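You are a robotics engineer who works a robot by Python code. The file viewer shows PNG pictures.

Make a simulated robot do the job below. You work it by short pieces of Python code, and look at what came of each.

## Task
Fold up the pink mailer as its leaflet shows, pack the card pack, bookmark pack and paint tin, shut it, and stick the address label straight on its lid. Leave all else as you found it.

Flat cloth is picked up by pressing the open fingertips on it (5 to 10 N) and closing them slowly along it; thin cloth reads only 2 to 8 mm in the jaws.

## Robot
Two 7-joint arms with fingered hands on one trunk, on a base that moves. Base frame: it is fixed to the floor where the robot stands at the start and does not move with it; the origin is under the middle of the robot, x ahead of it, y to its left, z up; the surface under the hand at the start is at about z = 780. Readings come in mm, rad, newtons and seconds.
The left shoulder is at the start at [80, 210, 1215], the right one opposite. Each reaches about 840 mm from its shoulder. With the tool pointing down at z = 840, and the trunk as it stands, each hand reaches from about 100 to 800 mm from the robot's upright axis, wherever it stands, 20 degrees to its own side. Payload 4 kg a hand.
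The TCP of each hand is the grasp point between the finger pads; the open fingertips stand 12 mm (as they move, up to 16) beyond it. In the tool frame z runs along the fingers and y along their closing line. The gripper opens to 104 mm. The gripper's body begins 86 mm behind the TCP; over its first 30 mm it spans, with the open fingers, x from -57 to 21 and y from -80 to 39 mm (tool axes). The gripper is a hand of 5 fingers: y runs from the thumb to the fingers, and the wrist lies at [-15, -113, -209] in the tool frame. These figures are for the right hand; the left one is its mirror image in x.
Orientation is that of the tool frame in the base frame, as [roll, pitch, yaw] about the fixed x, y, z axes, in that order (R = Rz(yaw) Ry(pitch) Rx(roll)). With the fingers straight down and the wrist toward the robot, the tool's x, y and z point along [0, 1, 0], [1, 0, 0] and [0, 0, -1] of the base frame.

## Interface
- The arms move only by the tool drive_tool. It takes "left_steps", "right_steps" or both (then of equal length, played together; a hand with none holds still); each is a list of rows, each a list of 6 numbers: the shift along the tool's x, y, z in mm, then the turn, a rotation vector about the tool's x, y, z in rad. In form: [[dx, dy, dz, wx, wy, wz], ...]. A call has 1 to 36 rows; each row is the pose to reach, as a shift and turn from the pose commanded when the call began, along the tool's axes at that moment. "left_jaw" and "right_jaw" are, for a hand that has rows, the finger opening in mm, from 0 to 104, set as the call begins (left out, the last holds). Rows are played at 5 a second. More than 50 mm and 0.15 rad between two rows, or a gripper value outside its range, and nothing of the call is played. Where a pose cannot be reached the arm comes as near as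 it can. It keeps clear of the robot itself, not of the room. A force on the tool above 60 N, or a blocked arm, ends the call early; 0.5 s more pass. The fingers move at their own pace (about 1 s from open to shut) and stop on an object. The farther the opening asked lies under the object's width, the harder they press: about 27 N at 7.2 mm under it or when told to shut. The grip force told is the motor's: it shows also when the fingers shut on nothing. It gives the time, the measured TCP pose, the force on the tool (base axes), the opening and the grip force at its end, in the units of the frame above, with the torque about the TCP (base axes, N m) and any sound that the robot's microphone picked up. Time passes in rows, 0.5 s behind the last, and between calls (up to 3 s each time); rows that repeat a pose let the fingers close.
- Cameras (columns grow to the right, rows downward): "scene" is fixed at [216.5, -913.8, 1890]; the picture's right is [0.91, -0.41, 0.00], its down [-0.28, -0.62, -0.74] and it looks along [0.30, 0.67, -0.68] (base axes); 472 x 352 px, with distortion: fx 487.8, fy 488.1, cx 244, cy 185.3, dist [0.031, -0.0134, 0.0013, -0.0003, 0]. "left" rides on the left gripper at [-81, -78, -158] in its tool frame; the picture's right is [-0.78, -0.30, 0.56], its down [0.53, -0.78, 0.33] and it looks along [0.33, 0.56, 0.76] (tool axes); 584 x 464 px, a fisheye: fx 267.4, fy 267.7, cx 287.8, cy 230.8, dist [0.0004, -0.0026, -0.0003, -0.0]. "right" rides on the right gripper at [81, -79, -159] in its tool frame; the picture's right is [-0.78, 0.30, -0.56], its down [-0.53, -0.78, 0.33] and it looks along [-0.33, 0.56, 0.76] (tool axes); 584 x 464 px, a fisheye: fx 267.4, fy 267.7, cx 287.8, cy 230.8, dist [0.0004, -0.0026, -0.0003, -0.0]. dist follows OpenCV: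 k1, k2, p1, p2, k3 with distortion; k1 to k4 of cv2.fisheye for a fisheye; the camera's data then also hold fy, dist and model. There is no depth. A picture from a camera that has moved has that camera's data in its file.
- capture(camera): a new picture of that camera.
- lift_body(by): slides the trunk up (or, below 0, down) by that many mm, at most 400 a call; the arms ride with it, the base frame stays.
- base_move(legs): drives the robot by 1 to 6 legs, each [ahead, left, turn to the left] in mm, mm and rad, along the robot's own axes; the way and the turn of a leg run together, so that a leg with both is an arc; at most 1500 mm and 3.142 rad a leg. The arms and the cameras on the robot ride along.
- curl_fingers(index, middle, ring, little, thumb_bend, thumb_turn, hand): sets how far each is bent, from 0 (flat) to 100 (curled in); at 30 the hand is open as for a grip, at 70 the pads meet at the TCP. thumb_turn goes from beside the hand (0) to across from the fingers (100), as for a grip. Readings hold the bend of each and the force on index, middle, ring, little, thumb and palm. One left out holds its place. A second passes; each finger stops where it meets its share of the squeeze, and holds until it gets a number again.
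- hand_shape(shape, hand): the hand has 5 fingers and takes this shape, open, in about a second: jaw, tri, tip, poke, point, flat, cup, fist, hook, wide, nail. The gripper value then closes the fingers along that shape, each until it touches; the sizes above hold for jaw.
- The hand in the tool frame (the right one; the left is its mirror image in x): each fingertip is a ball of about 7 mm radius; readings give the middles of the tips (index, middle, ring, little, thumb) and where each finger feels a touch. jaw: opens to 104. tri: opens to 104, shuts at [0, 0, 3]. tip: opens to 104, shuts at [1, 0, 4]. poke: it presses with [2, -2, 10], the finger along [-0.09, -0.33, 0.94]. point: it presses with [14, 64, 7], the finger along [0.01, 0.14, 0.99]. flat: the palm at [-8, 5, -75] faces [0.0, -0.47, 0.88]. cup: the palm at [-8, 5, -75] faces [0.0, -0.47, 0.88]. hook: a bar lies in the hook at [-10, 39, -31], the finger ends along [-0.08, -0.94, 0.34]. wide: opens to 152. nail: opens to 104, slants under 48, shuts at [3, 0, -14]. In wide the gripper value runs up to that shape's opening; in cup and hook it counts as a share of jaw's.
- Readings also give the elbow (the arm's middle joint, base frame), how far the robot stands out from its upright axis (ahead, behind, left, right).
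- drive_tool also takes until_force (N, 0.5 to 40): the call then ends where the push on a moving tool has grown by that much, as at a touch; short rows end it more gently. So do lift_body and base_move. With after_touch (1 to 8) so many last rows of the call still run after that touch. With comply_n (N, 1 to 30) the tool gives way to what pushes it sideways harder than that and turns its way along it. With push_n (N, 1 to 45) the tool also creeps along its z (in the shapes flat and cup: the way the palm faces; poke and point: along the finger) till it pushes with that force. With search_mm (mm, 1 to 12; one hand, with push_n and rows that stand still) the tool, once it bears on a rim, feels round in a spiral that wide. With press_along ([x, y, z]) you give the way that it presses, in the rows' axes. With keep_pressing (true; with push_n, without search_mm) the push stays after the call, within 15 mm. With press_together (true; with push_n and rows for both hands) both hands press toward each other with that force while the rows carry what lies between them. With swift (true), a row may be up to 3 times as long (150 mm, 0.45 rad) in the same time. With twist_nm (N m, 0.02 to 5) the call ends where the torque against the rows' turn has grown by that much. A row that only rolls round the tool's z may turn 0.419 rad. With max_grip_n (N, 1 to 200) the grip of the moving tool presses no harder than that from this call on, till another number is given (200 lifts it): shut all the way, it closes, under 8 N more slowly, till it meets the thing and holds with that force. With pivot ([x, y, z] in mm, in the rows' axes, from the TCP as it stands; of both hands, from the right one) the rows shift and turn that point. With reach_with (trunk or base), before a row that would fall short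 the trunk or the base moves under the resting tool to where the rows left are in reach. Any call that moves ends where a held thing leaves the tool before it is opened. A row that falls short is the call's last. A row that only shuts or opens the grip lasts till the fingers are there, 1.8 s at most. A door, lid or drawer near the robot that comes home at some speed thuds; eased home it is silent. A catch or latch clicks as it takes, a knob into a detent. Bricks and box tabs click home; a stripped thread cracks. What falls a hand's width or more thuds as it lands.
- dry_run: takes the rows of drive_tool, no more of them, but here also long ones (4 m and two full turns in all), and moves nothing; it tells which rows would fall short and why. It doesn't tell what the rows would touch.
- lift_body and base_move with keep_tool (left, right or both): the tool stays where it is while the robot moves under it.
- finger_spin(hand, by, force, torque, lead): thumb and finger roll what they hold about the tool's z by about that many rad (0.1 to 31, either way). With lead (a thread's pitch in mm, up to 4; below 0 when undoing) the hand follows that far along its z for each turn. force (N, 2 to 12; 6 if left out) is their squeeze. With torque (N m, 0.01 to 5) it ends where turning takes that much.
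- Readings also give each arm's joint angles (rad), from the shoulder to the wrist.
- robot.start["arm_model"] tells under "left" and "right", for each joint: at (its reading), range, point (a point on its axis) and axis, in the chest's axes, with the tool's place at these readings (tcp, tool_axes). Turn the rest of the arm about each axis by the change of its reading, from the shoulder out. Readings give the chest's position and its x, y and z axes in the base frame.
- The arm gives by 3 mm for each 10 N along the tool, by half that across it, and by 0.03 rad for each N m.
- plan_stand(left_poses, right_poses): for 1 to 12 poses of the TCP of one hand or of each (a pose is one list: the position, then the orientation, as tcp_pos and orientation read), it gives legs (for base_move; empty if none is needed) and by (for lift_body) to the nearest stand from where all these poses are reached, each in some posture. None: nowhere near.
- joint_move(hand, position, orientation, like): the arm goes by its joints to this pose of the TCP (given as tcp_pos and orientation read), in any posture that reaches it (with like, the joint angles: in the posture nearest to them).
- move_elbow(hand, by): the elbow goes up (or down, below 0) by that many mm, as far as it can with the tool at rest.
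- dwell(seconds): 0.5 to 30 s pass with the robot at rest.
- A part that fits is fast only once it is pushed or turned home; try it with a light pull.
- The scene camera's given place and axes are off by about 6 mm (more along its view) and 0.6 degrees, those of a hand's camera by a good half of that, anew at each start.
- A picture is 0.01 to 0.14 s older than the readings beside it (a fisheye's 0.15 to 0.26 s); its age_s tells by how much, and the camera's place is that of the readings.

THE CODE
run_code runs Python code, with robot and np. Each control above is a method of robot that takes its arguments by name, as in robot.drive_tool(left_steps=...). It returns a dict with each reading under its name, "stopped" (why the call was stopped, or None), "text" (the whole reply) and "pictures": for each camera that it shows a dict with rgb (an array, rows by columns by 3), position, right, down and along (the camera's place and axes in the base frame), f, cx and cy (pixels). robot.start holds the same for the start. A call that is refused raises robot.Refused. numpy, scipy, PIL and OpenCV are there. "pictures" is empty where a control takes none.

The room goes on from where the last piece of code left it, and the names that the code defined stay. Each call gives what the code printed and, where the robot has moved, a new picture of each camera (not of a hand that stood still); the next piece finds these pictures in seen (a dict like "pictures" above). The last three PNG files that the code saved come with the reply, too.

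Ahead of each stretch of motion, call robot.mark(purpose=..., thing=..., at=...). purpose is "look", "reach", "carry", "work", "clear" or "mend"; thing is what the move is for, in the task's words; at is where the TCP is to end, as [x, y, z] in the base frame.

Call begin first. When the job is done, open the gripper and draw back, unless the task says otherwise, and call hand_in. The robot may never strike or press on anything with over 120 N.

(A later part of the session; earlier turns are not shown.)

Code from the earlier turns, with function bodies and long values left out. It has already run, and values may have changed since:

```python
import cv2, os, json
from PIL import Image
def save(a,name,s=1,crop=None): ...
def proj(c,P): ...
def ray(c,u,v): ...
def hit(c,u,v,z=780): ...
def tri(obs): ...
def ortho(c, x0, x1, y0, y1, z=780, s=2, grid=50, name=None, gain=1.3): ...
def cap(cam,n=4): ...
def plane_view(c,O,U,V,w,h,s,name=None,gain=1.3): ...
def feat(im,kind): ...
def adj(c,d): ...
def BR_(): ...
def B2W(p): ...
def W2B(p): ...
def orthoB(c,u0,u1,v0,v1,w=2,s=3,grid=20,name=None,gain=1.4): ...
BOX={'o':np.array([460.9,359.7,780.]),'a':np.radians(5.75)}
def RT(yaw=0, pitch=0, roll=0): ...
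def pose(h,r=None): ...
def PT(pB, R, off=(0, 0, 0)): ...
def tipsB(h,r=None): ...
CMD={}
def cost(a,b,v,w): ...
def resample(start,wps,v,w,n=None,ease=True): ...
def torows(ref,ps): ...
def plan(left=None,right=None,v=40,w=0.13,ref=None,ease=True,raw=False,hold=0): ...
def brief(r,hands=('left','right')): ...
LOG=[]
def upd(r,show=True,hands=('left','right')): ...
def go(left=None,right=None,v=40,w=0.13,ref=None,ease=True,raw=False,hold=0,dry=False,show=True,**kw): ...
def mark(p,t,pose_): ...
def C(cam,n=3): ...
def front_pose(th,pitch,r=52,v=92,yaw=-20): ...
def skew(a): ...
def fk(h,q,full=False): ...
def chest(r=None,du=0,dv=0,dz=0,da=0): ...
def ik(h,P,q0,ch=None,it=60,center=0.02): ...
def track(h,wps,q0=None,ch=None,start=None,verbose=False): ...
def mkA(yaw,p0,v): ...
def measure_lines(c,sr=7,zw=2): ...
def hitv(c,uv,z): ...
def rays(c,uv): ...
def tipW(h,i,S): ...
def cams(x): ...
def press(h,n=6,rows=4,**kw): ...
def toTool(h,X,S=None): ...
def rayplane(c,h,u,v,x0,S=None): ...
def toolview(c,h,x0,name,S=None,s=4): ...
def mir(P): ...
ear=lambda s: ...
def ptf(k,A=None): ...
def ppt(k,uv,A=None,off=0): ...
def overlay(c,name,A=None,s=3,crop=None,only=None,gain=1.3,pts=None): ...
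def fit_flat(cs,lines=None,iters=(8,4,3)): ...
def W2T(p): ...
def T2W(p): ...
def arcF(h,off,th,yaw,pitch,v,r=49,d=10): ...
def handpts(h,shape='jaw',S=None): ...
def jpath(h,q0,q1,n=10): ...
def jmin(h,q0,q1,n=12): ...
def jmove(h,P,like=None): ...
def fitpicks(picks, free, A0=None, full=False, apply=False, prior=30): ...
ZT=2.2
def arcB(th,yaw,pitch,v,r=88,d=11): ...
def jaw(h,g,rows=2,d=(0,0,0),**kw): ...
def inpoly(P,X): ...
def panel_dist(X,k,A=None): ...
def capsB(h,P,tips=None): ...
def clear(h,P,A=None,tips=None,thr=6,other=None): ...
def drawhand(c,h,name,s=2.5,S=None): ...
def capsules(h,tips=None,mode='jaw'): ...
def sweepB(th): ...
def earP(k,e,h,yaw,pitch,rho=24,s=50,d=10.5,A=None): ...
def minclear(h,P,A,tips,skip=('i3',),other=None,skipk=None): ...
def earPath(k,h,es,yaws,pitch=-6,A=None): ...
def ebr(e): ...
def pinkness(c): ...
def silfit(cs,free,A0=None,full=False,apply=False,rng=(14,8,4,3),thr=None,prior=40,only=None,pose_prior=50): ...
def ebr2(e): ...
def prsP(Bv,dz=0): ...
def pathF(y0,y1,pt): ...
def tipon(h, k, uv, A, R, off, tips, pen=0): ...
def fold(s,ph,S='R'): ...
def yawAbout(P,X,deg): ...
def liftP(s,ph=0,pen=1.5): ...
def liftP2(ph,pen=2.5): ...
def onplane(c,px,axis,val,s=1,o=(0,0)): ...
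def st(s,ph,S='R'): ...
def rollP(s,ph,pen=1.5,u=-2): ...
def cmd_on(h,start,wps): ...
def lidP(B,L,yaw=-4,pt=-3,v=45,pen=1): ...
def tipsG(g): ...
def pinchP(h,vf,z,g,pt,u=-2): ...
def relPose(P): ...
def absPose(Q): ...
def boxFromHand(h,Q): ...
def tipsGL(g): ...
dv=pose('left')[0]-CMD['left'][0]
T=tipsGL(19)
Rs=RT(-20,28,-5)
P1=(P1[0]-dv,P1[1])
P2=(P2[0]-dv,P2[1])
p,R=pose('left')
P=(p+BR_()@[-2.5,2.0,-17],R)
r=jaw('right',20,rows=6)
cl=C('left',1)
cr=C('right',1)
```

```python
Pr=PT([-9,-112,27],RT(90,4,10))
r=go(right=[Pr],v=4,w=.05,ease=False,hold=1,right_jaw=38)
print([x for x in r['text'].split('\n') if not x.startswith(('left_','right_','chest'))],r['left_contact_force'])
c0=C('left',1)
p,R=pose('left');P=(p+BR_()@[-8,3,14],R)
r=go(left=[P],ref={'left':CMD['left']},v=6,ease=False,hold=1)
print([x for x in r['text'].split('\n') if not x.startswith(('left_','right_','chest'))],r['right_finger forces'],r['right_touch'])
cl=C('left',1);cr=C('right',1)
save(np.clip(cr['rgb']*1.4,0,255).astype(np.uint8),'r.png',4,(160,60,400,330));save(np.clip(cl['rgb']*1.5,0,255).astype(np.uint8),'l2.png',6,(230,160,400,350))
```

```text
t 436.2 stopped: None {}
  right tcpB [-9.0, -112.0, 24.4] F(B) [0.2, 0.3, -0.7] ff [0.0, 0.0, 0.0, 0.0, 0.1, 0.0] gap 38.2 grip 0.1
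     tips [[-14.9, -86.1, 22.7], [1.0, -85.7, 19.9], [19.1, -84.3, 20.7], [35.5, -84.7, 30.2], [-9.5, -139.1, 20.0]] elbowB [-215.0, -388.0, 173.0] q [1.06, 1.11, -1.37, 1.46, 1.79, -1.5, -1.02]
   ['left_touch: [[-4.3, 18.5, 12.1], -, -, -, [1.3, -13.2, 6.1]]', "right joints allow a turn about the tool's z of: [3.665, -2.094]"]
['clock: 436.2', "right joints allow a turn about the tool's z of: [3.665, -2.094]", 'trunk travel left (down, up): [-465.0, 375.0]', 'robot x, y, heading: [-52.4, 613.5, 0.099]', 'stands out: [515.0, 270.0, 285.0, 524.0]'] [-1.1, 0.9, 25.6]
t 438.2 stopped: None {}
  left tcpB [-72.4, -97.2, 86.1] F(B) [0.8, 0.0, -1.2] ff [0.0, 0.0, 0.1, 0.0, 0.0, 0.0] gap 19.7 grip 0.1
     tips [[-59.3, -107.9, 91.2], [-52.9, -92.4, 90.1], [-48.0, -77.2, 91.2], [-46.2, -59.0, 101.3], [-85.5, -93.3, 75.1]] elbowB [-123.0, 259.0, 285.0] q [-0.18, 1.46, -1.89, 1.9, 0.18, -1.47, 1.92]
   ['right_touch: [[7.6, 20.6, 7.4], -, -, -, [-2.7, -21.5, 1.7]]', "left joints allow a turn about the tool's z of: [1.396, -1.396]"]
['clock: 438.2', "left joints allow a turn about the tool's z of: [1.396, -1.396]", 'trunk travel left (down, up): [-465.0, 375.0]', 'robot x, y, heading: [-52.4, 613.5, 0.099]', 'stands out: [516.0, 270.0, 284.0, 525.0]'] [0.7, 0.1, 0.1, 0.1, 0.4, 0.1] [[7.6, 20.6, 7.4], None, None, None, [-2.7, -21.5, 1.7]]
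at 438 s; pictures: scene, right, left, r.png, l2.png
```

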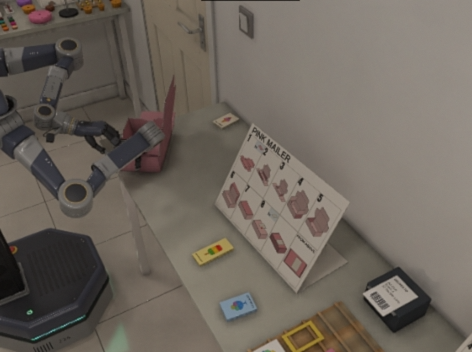

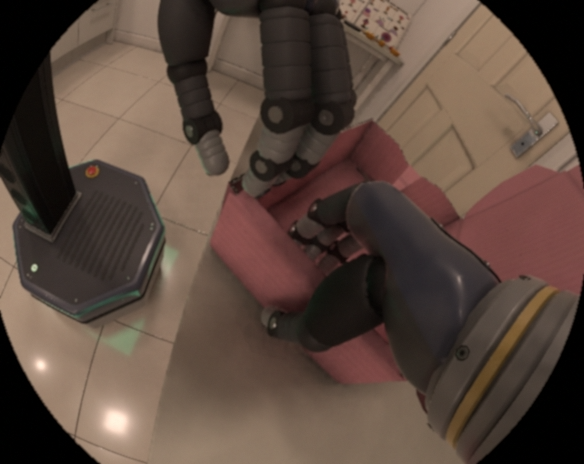

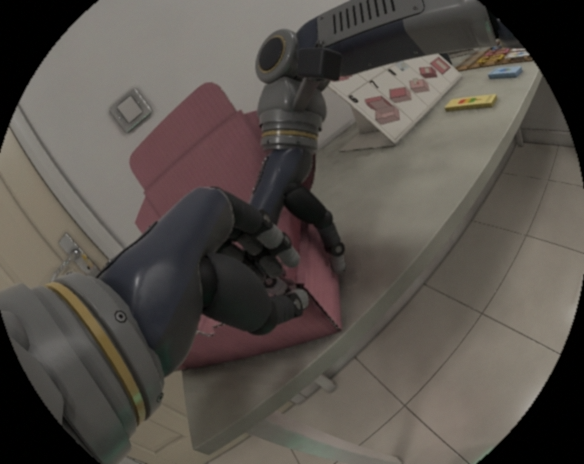

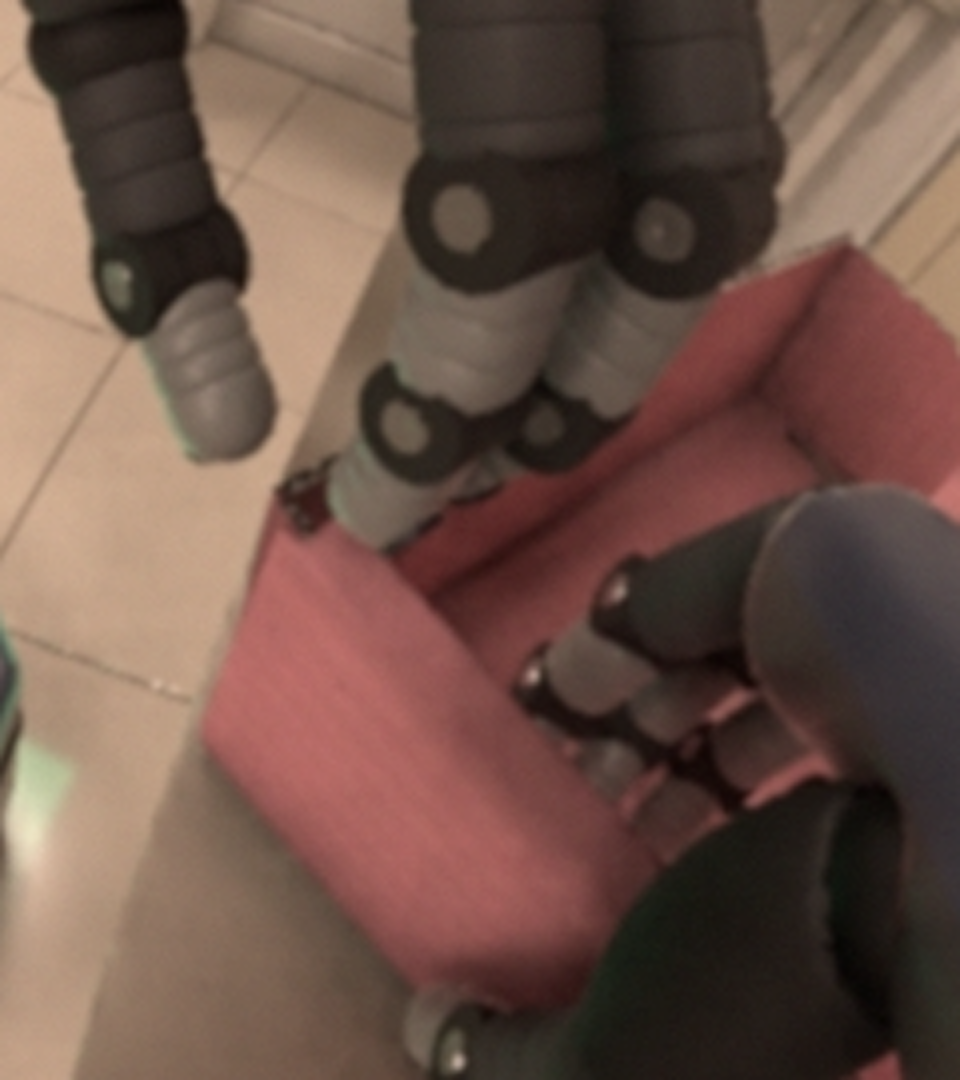

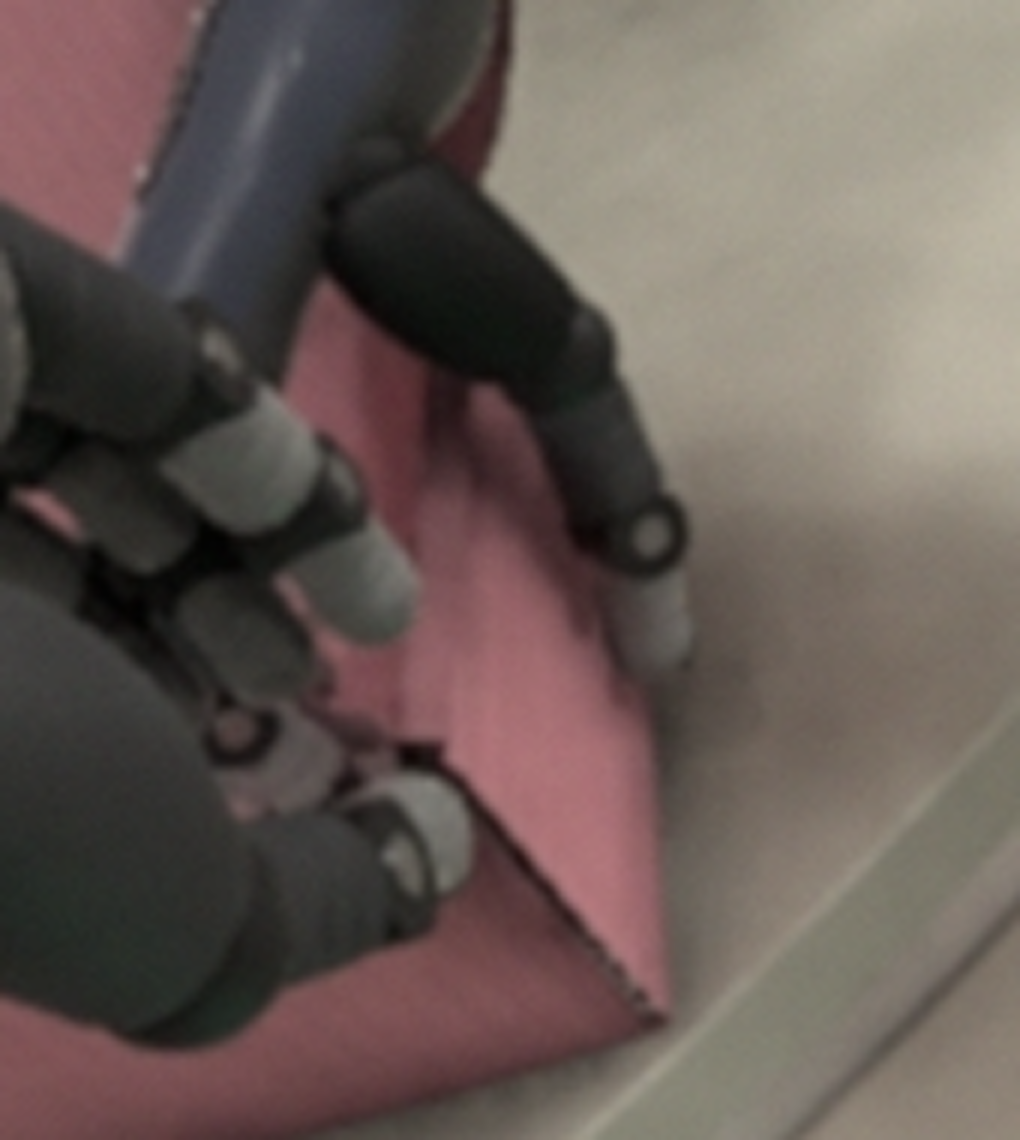

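```python
import inspect
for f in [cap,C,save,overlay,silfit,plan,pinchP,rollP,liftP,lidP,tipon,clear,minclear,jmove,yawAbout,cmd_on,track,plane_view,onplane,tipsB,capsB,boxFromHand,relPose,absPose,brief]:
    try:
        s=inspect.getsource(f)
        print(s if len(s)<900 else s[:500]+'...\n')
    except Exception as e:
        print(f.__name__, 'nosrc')
print(list(seen.keys()))
for k in seen: save(seen[k]['rgb'],k+'.png',2)
```

```text
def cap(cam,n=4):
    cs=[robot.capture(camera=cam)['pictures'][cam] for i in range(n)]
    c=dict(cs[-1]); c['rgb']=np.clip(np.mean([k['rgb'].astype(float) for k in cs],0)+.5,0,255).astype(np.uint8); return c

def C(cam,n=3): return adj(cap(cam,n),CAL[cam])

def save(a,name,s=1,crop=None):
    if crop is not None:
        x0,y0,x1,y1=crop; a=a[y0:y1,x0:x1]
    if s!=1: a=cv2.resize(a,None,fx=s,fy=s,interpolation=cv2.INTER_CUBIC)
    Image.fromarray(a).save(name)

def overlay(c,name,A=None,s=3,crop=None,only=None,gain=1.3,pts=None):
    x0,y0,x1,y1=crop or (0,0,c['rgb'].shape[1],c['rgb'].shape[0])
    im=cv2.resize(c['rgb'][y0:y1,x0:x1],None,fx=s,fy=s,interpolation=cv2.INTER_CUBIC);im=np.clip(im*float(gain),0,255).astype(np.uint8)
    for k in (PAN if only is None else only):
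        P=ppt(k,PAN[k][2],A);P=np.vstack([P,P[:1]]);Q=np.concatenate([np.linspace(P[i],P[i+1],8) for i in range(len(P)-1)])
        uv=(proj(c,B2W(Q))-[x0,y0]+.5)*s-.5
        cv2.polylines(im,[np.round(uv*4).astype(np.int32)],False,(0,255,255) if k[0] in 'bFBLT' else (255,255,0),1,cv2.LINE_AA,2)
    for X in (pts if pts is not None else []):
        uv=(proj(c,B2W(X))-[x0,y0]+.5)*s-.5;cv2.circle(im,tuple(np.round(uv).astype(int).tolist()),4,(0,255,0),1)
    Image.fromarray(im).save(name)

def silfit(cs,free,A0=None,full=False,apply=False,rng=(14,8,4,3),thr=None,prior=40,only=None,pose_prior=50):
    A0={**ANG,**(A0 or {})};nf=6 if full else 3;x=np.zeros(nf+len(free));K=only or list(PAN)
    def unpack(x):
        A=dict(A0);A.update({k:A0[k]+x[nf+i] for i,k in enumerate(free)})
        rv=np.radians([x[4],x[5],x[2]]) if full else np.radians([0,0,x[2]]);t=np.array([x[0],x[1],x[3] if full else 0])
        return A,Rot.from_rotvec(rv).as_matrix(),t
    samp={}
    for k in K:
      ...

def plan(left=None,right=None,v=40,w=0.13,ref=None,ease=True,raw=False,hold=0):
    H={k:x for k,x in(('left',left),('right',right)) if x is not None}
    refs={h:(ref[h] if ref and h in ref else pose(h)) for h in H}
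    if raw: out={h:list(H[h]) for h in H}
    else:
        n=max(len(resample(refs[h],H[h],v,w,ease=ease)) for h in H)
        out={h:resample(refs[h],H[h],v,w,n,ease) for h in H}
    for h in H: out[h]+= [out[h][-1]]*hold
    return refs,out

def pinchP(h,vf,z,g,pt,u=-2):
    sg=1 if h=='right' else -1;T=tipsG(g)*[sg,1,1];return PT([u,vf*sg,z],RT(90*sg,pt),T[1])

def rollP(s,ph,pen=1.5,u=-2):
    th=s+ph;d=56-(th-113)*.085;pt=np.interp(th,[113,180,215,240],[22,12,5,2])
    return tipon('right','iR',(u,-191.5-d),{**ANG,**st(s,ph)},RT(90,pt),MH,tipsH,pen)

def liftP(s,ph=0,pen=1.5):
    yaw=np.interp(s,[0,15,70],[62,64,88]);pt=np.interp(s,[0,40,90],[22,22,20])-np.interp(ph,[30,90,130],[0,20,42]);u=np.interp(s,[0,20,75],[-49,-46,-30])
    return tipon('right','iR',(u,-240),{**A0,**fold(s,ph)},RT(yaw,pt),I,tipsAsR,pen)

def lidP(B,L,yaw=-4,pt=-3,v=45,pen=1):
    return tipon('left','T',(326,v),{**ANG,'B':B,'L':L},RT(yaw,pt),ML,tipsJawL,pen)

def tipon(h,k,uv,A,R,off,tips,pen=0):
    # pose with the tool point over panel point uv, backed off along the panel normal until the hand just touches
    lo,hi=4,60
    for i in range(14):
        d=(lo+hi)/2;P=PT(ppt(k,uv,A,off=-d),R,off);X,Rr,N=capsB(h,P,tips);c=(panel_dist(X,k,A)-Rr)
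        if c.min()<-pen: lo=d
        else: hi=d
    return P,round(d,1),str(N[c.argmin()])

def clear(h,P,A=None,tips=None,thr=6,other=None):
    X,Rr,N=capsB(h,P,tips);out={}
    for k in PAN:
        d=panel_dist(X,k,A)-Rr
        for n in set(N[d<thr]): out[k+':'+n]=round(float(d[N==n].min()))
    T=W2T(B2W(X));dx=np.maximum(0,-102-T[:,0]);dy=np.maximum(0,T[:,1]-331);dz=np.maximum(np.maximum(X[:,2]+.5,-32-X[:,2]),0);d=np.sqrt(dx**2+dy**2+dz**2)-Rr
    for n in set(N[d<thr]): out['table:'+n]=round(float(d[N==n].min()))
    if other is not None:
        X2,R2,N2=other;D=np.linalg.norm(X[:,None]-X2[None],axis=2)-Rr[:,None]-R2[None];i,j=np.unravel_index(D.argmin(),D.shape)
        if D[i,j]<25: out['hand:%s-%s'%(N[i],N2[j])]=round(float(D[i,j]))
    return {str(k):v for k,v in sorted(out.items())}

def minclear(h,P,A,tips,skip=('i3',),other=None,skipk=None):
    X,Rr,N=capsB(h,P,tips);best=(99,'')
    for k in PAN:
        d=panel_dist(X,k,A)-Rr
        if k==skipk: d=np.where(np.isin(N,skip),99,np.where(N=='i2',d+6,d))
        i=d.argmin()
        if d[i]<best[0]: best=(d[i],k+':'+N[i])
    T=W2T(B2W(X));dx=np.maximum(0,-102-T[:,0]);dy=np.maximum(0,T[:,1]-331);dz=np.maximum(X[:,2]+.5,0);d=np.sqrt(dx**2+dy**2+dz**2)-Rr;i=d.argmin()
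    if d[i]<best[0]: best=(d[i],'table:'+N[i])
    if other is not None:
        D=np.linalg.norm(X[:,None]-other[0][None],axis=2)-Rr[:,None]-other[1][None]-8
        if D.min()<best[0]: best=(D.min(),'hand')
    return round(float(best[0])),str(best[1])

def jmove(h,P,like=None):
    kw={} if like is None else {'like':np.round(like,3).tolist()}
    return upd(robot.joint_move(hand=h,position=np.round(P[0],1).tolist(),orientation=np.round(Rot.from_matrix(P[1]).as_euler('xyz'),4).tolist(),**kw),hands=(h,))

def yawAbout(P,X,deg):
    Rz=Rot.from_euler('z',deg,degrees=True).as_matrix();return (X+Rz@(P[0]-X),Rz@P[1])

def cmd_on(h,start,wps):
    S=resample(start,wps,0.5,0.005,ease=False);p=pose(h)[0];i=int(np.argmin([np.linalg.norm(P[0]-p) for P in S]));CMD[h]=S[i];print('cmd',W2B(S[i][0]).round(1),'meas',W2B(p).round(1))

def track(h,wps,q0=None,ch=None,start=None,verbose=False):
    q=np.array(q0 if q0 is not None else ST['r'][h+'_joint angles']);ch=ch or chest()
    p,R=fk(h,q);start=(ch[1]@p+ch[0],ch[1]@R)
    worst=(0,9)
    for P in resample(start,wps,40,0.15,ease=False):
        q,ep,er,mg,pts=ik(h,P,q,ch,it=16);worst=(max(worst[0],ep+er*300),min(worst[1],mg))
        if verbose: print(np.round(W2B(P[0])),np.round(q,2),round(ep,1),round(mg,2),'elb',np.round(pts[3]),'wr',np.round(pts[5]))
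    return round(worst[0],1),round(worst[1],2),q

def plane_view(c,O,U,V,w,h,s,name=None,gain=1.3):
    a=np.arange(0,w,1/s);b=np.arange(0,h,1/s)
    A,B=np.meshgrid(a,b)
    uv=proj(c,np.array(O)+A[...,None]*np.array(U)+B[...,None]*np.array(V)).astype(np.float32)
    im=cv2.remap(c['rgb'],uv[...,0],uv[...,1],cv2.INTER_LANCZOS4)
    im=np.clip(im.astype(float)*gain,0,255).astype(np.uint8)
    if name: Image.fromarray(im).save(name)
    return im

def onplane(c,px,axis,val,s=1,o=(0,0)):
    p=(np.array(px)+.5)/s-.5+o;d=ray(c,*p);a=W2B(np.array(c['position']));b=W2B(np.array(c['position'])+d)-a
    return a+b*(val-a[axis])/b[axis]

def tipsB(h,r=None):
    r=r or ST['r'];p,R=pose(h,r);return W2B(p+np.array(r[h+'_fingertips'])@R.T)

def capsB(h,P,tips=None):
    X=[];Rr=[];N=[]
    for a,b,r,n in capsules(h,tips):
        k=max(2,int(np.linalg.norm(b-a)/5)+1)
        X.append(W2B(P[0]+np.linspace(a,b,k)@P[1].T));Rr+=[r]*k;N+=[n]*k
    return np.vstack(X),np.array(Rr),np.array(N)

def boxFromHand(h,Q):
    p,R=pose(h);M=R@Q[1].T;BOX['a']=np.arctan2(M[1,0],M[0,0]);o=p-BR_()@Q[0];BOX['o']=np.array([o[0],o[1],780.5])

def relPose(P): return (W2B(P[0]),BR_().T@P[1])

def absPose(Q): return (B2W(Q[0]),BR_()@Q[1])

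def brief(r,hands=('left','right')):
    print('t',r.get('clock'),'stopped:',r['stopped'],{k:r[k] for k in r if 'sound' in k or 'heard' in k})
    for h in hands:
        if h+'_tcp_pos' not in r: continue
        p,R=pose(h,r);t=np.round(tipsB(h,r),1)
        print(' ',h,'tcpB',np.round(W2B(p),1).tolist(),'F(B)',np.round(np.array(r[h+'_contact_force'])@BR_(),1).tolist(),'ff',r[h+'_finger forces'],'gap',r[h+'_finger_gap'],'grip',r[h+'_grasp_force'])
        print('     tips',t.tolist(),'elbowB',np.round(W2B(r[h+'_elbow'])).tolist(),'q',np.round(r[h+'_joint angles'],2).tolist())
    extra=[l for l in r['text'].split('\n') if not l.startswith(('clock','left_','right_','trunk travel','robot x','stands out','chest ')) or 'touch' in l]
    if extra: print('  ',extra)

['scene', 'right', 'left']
at 438 s; pictures: scene.png, right.png, left.png
```

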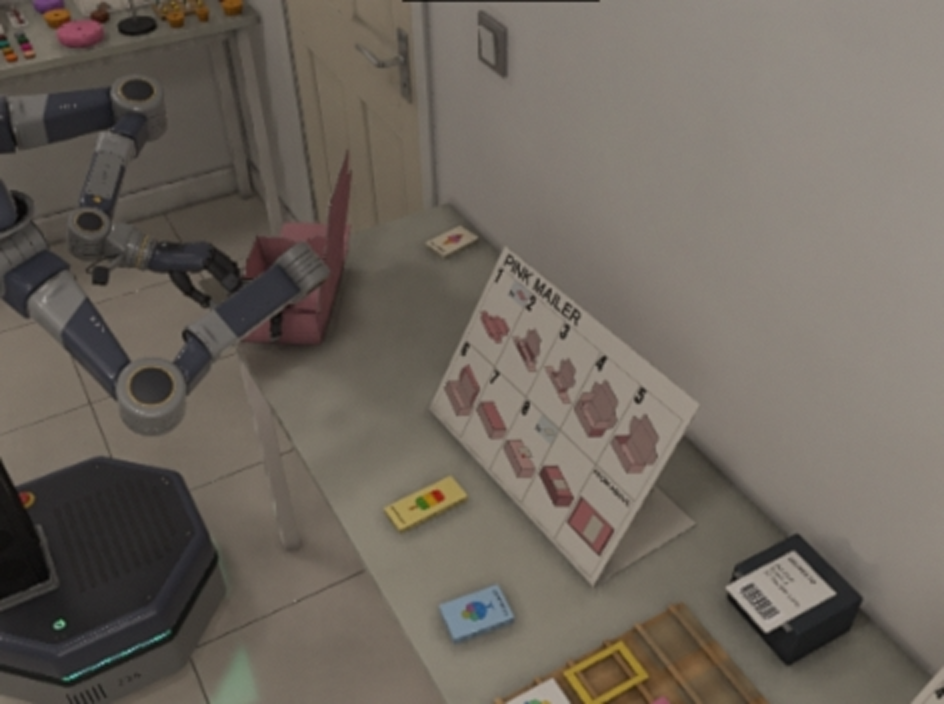

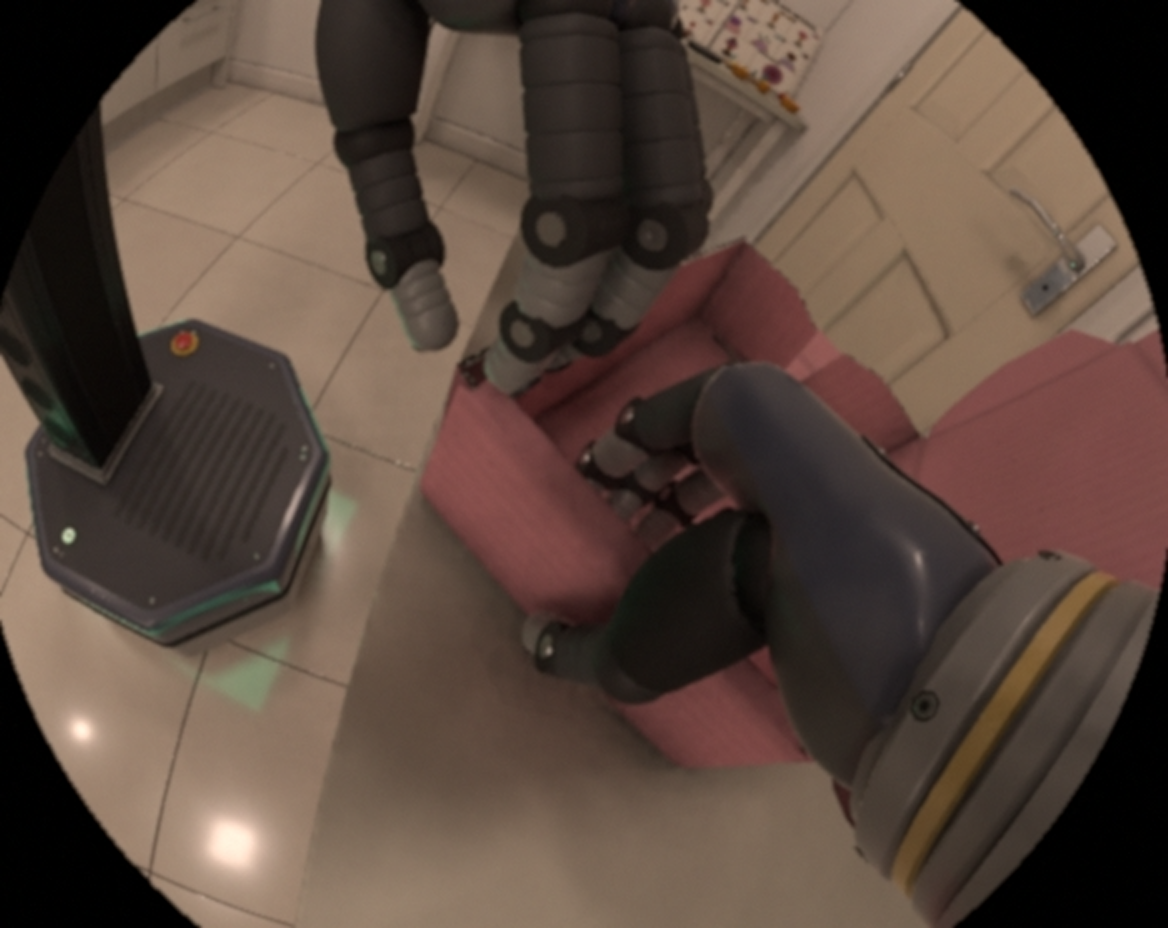

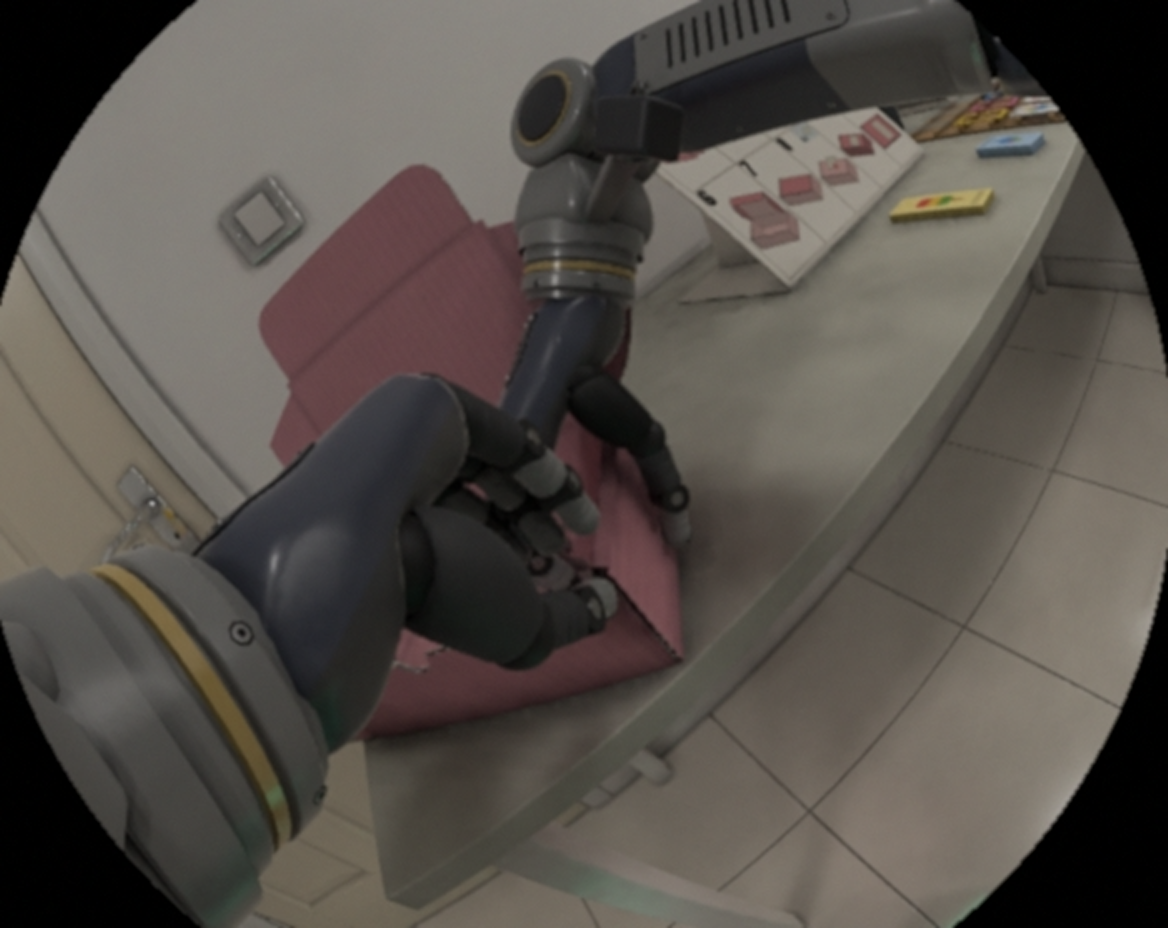

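```python
cL=C('left',4);cR=C('right',4)
pk=[(cL,'base',(-74.4,-116),(682,660),2,(0,0)),(cL,'L',(287.7,104.5),(290,380),2,(0,0)),(cL,'L',(287.7,-104.5),(484,224),2,(0,0)),
(cR,'base',(-74.4,-116),(421,483),2,(0,0)),(cR,'F',(-141.4,112.5),(742,241),2,(0,0)),(cR,'B',(142.7,112.5),(920,437),2,(0,0))]
A,R,t=fitpicks(pk,['F','B'],apply=True)
print(W2T(BOX['o']),np.degrees(BOX['a']))
overlay(cL,'l.png',s=2);overlay(cR,'r.png',s=2)
```

```text
pose [ 48.1 -28.1 -25.4] {'F': np.float64(84.3), 'B': np.float64(80.8)} res [[0.4, 0.8], [0.5, 0.7], [-0.0, -2.6], [0.1, 0.5], [1.1, -3.3], [2.9, -0.9]]
[ 27.50332118 177.08282946   0.        ] -27.657069857269374
at 438 s; pictures: l.png, r.png
```

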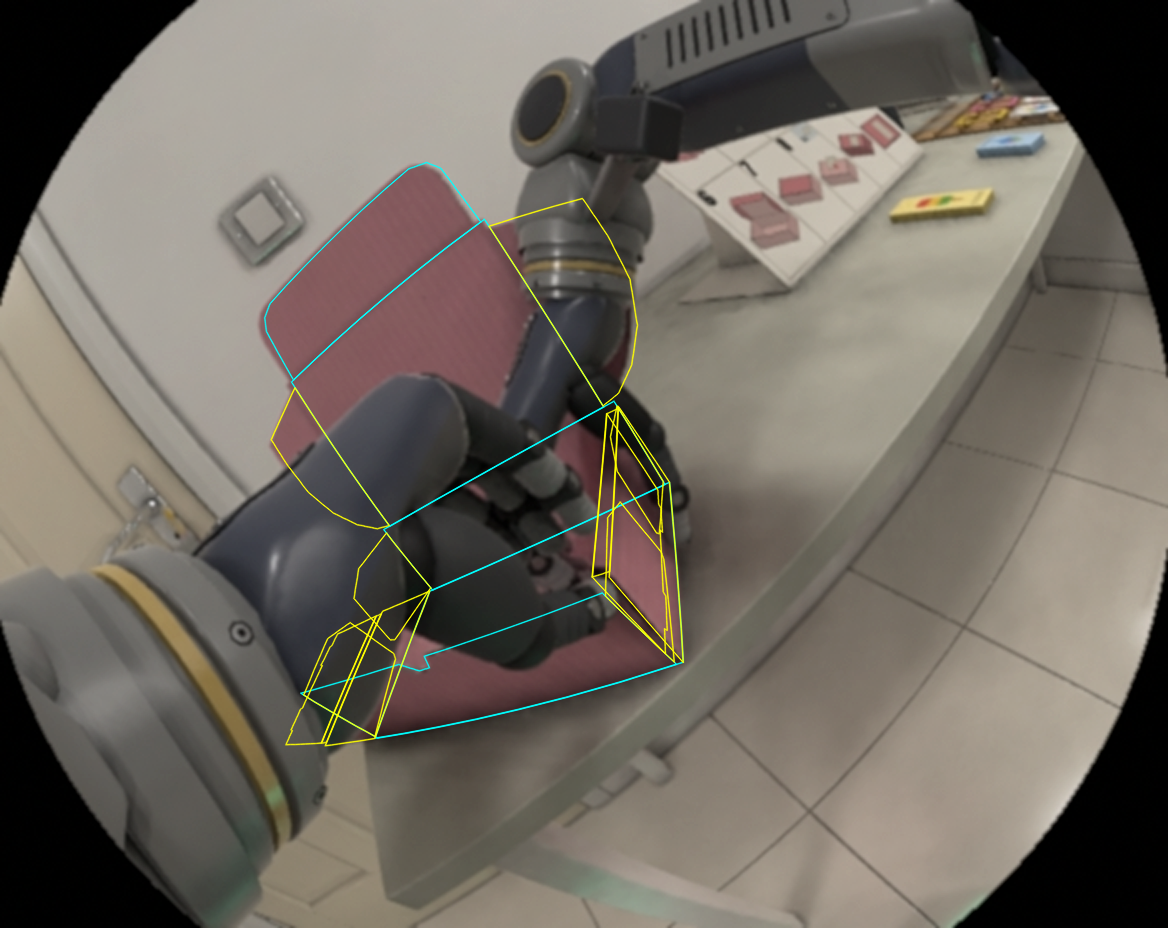

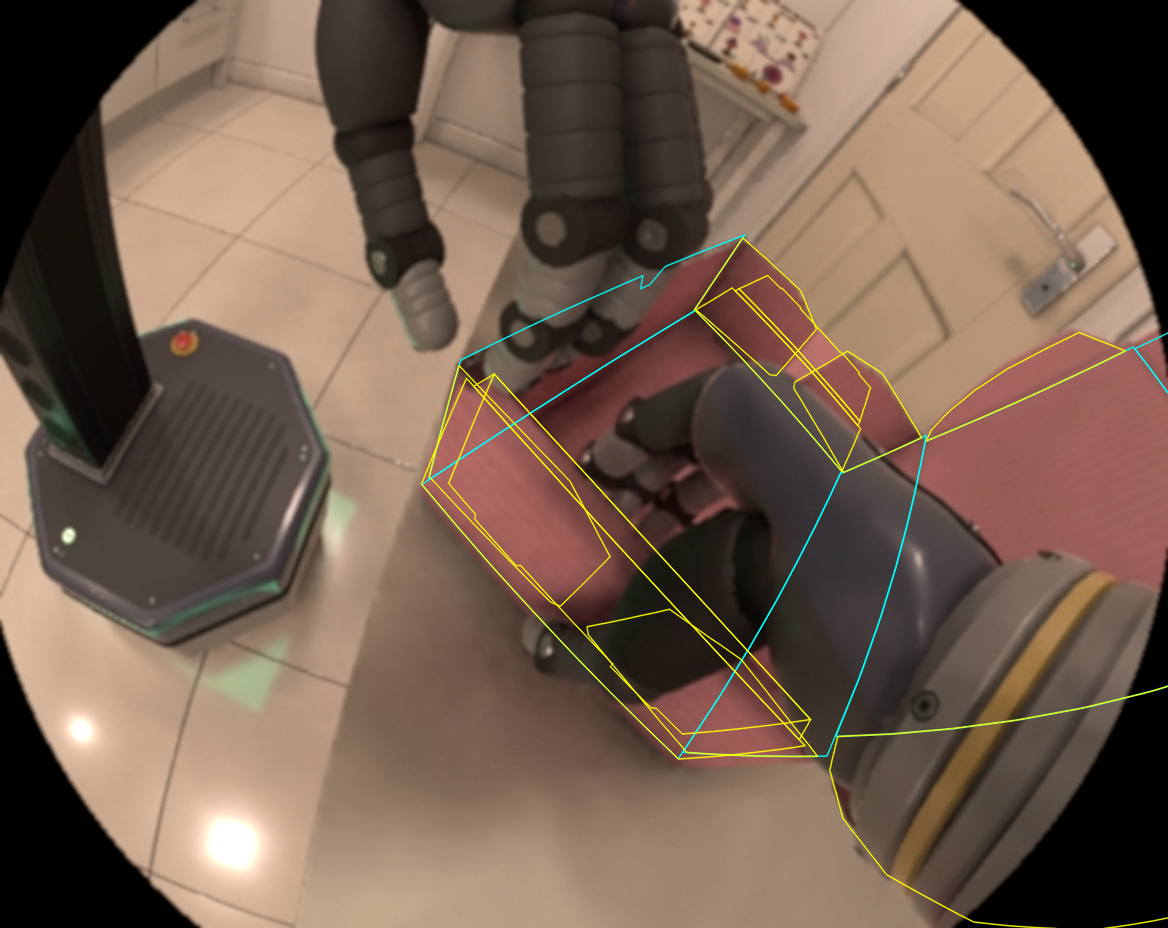

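```python
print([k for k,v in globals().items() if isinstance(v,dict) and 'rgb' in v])
print(ZT,len(LOG))
for i,r in enumerate(LOG[-32:]):
    def g(k): return r.get(k)
    print(len(LOG)-32+i,g('clock'),str(g('stopped'))[:25],'gapR',g('right_finger_gap'),g('right_grasp_force'),'ffR',g('right_finger forces'),'FR',g('right_contact_force'),'ffL',g('left_finger forces'),'FL',g('left_contact_force'))
print(LOG[-1]['text'])
```

```text
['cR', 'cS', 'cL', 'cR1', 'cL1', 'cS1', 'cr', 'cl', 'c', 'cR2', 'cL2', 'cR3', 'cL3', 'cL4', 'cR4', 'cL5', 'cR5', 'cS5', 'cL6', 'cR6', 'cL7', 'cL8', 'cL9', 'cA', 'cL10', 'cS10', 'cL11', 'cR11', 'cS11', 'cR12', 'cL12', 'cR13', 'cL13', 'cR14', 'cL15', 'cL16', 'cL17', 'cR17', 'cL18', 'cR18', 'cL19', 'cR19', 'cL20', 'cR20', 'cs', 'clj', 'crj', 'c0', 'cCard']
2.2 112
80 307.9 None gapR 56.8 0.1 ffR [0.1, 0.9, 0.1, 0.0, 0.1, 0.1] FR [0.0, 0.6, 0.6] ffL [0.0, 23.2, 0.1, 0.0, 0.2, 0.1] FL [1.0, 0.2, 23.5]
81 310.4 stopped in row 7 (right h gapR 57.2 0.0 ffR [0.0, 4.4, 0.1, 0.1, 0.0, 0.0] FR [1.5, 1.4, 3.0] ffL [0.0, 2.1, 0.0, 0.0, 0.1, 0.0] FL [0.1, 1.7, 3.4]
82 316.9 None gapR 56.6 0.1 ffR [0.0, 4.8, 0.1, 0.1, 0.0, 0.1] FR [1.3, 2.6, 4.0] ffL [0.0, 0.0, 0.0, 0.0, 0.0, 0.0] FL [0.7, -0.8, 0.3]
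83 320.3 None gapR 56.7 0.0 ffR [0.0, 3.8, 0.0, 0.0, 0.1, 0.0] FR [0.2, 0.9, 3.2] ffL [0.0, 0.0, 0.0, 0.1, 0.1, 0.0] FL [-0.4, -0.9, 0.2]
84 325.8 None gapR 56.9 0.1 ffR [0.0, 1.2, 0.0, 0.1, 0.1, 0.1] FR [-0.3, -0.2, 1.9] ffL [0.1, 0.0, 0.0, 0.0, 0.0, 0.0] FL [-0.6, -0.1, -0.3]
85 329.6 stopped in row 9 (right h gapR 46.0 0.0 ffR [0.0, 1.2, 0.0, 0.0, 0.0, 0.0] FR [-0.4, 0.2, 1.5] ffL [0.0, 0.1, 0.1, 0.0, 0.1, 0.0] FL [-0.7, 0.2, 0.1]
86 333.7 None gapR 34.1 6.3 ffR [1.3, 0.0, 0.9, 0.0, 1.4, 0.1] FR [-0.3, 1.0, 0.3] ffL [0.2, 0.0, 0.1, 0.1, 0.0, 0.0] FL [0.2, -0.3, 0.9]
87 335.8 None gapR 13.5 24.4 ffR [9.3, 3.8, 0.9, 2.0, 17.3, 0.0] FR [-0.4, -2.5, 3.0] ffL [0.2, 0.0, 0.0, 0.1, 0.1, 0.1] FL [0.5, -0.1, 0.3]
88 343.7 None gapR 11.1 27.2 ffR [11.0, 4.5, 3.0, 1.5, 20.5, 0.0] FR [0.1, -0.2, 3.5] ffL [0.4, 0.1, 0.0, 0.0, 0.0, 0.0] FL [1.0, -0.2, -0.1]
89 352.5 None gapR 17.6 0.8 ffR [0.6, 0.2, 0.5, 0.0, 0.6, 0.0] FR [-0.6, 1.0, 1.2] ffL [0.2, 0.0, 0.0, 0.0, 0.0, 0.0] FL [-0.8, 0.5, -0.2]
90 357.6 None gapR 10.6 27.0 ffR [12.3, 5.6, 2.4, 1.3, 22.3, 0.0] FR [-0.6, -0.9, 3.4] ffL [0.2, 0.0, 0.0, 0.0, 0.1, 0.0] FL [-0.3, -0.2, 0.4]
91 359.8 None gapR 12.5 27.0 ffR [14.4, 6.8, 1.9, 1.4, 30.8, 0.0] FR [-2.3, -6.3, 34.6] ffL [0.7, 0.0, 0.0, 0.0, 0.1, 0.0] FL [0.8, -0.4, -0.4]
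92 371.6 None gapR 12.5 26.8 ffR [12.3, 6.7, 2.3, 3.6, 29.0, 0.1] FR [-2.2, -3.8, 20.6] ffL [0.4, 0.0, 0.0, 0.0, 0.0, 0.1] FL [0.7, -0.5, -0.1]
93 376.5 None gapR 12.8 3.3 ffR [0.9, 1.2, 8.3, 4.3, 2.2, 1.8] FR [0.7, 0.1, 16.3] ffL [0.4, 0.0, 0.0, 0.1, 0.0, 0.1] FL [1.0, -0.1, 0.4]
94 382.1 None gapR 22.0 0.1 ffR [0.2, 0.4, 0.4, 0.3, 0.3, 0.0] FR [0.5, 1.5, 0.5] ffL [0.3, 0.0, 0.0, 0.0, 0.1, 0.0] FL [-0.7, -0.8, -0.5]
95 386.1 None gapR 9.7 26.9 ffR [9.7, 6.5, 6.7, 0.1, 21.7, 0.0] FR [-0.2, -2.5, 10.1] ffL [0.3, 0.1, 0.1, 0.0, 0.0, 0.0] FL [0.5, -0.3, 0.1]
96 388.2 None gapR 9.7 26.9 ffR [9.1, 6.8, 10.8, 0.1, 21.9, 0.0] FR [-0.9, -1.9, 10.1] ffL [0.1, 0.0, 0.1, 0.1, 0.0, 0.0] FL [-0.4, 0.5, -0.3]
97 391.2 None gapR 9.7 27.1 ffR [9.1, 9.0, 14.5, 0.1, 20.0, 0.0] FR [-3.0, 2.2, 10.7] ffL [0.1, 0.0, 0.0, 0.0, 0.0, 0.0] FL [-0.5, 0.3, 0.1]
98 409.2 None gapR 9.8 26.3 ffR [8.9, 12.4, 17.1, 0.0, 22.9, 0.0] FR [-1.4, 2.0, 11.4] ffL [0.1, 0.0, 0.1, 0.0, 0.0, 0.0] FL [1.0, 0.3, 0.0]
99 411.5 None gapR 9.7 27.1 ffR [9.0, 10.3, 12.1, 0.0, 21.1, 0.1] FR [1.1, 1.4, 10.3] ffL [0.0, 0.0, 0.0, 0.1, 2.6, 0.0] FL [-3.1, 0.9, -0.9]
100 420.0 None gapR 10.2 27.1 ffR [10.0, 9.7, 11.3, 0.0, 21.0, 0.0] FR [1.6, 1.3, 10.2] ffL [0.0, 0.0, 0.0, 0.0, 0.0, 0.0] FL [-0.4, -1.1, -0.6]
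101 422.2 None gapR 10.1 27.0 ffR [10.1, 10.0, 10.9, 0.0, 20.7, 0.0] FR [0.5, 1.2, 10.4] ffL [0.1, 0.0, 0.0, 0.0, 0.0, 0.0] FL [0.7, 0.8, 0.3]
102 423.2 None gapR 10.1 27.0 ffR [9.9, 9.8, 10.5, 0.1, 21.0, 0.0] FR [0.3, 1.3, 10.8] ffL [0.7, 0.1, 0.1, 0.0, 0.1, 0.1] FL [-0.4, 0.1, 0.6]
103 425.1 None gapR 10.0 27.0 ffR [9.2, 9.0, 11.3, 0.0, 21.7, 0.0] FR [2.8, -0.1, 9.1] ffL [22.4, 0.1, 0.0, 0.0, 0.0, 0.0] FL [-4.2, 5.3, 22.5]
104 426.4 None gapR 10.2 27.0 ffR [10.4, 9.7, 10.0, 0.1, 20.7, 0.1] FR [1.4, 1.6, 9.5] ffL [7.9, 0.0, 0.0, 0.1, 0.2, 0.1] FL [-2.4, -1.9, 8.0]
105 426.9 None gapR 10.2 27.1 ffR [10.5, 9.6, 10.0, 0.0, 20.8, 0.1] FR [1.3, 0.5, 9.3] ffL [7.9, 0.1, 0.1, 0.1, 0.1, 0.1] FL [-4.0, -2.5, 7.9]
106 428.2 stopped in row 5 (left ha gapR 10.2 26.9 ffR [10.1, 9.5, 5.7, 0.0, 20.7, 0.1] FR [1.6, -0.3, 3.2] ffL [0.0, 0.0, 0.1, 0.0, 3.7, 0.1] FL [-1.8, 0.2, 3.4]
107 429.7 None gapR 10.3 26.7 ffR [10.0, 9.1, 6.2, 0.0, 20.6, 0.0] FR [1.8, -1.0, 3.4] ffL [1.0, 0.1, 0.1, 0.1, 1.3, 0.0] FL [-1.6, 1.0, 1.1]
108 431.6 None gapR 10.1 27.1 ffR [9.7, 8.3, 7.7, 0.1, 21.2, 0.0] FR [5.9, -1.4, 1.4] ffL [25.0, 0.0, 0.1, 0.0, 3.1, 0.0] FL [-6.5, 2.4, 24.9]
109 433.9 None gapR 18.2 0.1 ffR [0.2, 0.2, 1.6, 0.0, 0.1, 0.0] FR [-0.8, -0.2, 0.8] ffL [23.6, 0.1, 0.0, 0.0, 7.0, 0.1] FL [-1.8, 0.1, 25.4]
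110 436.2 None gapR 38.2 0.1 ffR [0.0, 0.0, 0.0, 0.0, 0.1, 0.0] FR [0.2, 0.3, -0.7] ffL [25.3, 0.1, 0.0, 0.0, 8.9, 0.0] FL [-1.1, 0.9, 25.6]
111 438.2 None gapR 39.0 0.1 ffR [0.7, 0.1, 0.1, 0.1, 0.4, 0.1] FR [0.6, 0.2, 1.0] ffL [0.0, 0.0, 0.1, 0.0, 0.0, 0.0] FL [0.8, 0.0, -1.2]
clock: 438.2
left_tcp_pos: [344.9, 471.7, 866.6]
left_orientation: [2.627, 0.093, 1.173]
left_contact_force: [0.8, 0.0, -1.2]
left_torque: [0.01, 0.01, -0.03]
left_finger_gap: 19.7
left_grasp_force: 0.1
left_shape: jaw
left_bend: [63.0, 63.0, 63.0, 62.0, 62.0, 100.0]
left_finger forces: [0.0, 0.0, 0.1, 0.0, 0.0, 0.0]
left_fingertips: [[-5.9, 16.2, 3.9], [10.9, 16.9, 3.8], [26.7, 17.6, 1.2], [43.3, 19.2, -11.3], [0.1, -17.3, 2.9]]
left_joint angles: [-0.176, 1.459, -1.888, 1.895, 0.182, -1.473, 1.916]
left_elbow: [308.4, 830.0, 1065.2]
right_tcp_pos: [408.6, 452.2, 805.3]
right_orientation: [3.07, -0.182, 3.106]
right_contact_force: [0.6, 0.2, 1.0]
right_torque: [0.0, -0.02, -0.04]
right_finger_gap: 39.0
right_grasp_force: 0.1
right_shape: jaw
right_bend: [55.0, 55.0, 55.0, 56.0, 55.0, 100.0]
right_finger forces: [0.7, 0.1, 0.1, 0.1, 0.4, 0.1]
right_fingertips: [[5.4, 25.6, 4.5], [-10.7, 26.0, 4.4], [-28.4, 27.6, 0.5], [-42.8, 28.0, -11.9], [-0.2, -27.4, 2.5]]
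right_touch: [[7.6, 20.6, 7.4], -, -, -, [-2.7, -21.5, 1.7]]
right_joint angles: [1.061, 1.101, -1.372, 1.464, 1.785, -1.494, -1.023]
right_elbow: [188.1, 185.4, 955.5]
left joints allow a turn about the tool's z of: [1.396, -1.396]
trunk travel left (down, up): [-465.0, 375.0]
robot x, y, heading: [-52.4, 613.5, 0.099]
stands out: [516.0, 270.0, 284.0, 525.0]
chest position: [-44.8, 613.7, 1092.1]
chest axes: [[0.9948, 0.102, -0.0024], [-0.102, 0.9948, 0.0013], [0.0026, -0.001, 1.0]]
at 438 s; pictures: none, as the robot has not moved
```

```python
names=[k for k,v in globals().items() if isinstance(v,dict) and 'rgb' in v and v['rgb'].shape[0]==464]
ims=[]
for k in names:
    im=cv2.resize(globals()[k]['rgb'],(292,232),interpolation=cv2.INTER_AREA).copy();cv2.putText(im,k,(4,18),0,.6,(0,255,0),2);ims.append(im)
while len(ims)%20: ims.append(np.zeros_like(ims[0]))
for j in range(len(ims)//20):
    Image.fromarray(np.vstack([np.hstack(ims[j*20+i*5:j*20+i*5+5]) for i in range(4)])).save('m%d.png'%j)
```

```text
at 438 s; pictures: m0.png, m1.png, m2.png
```

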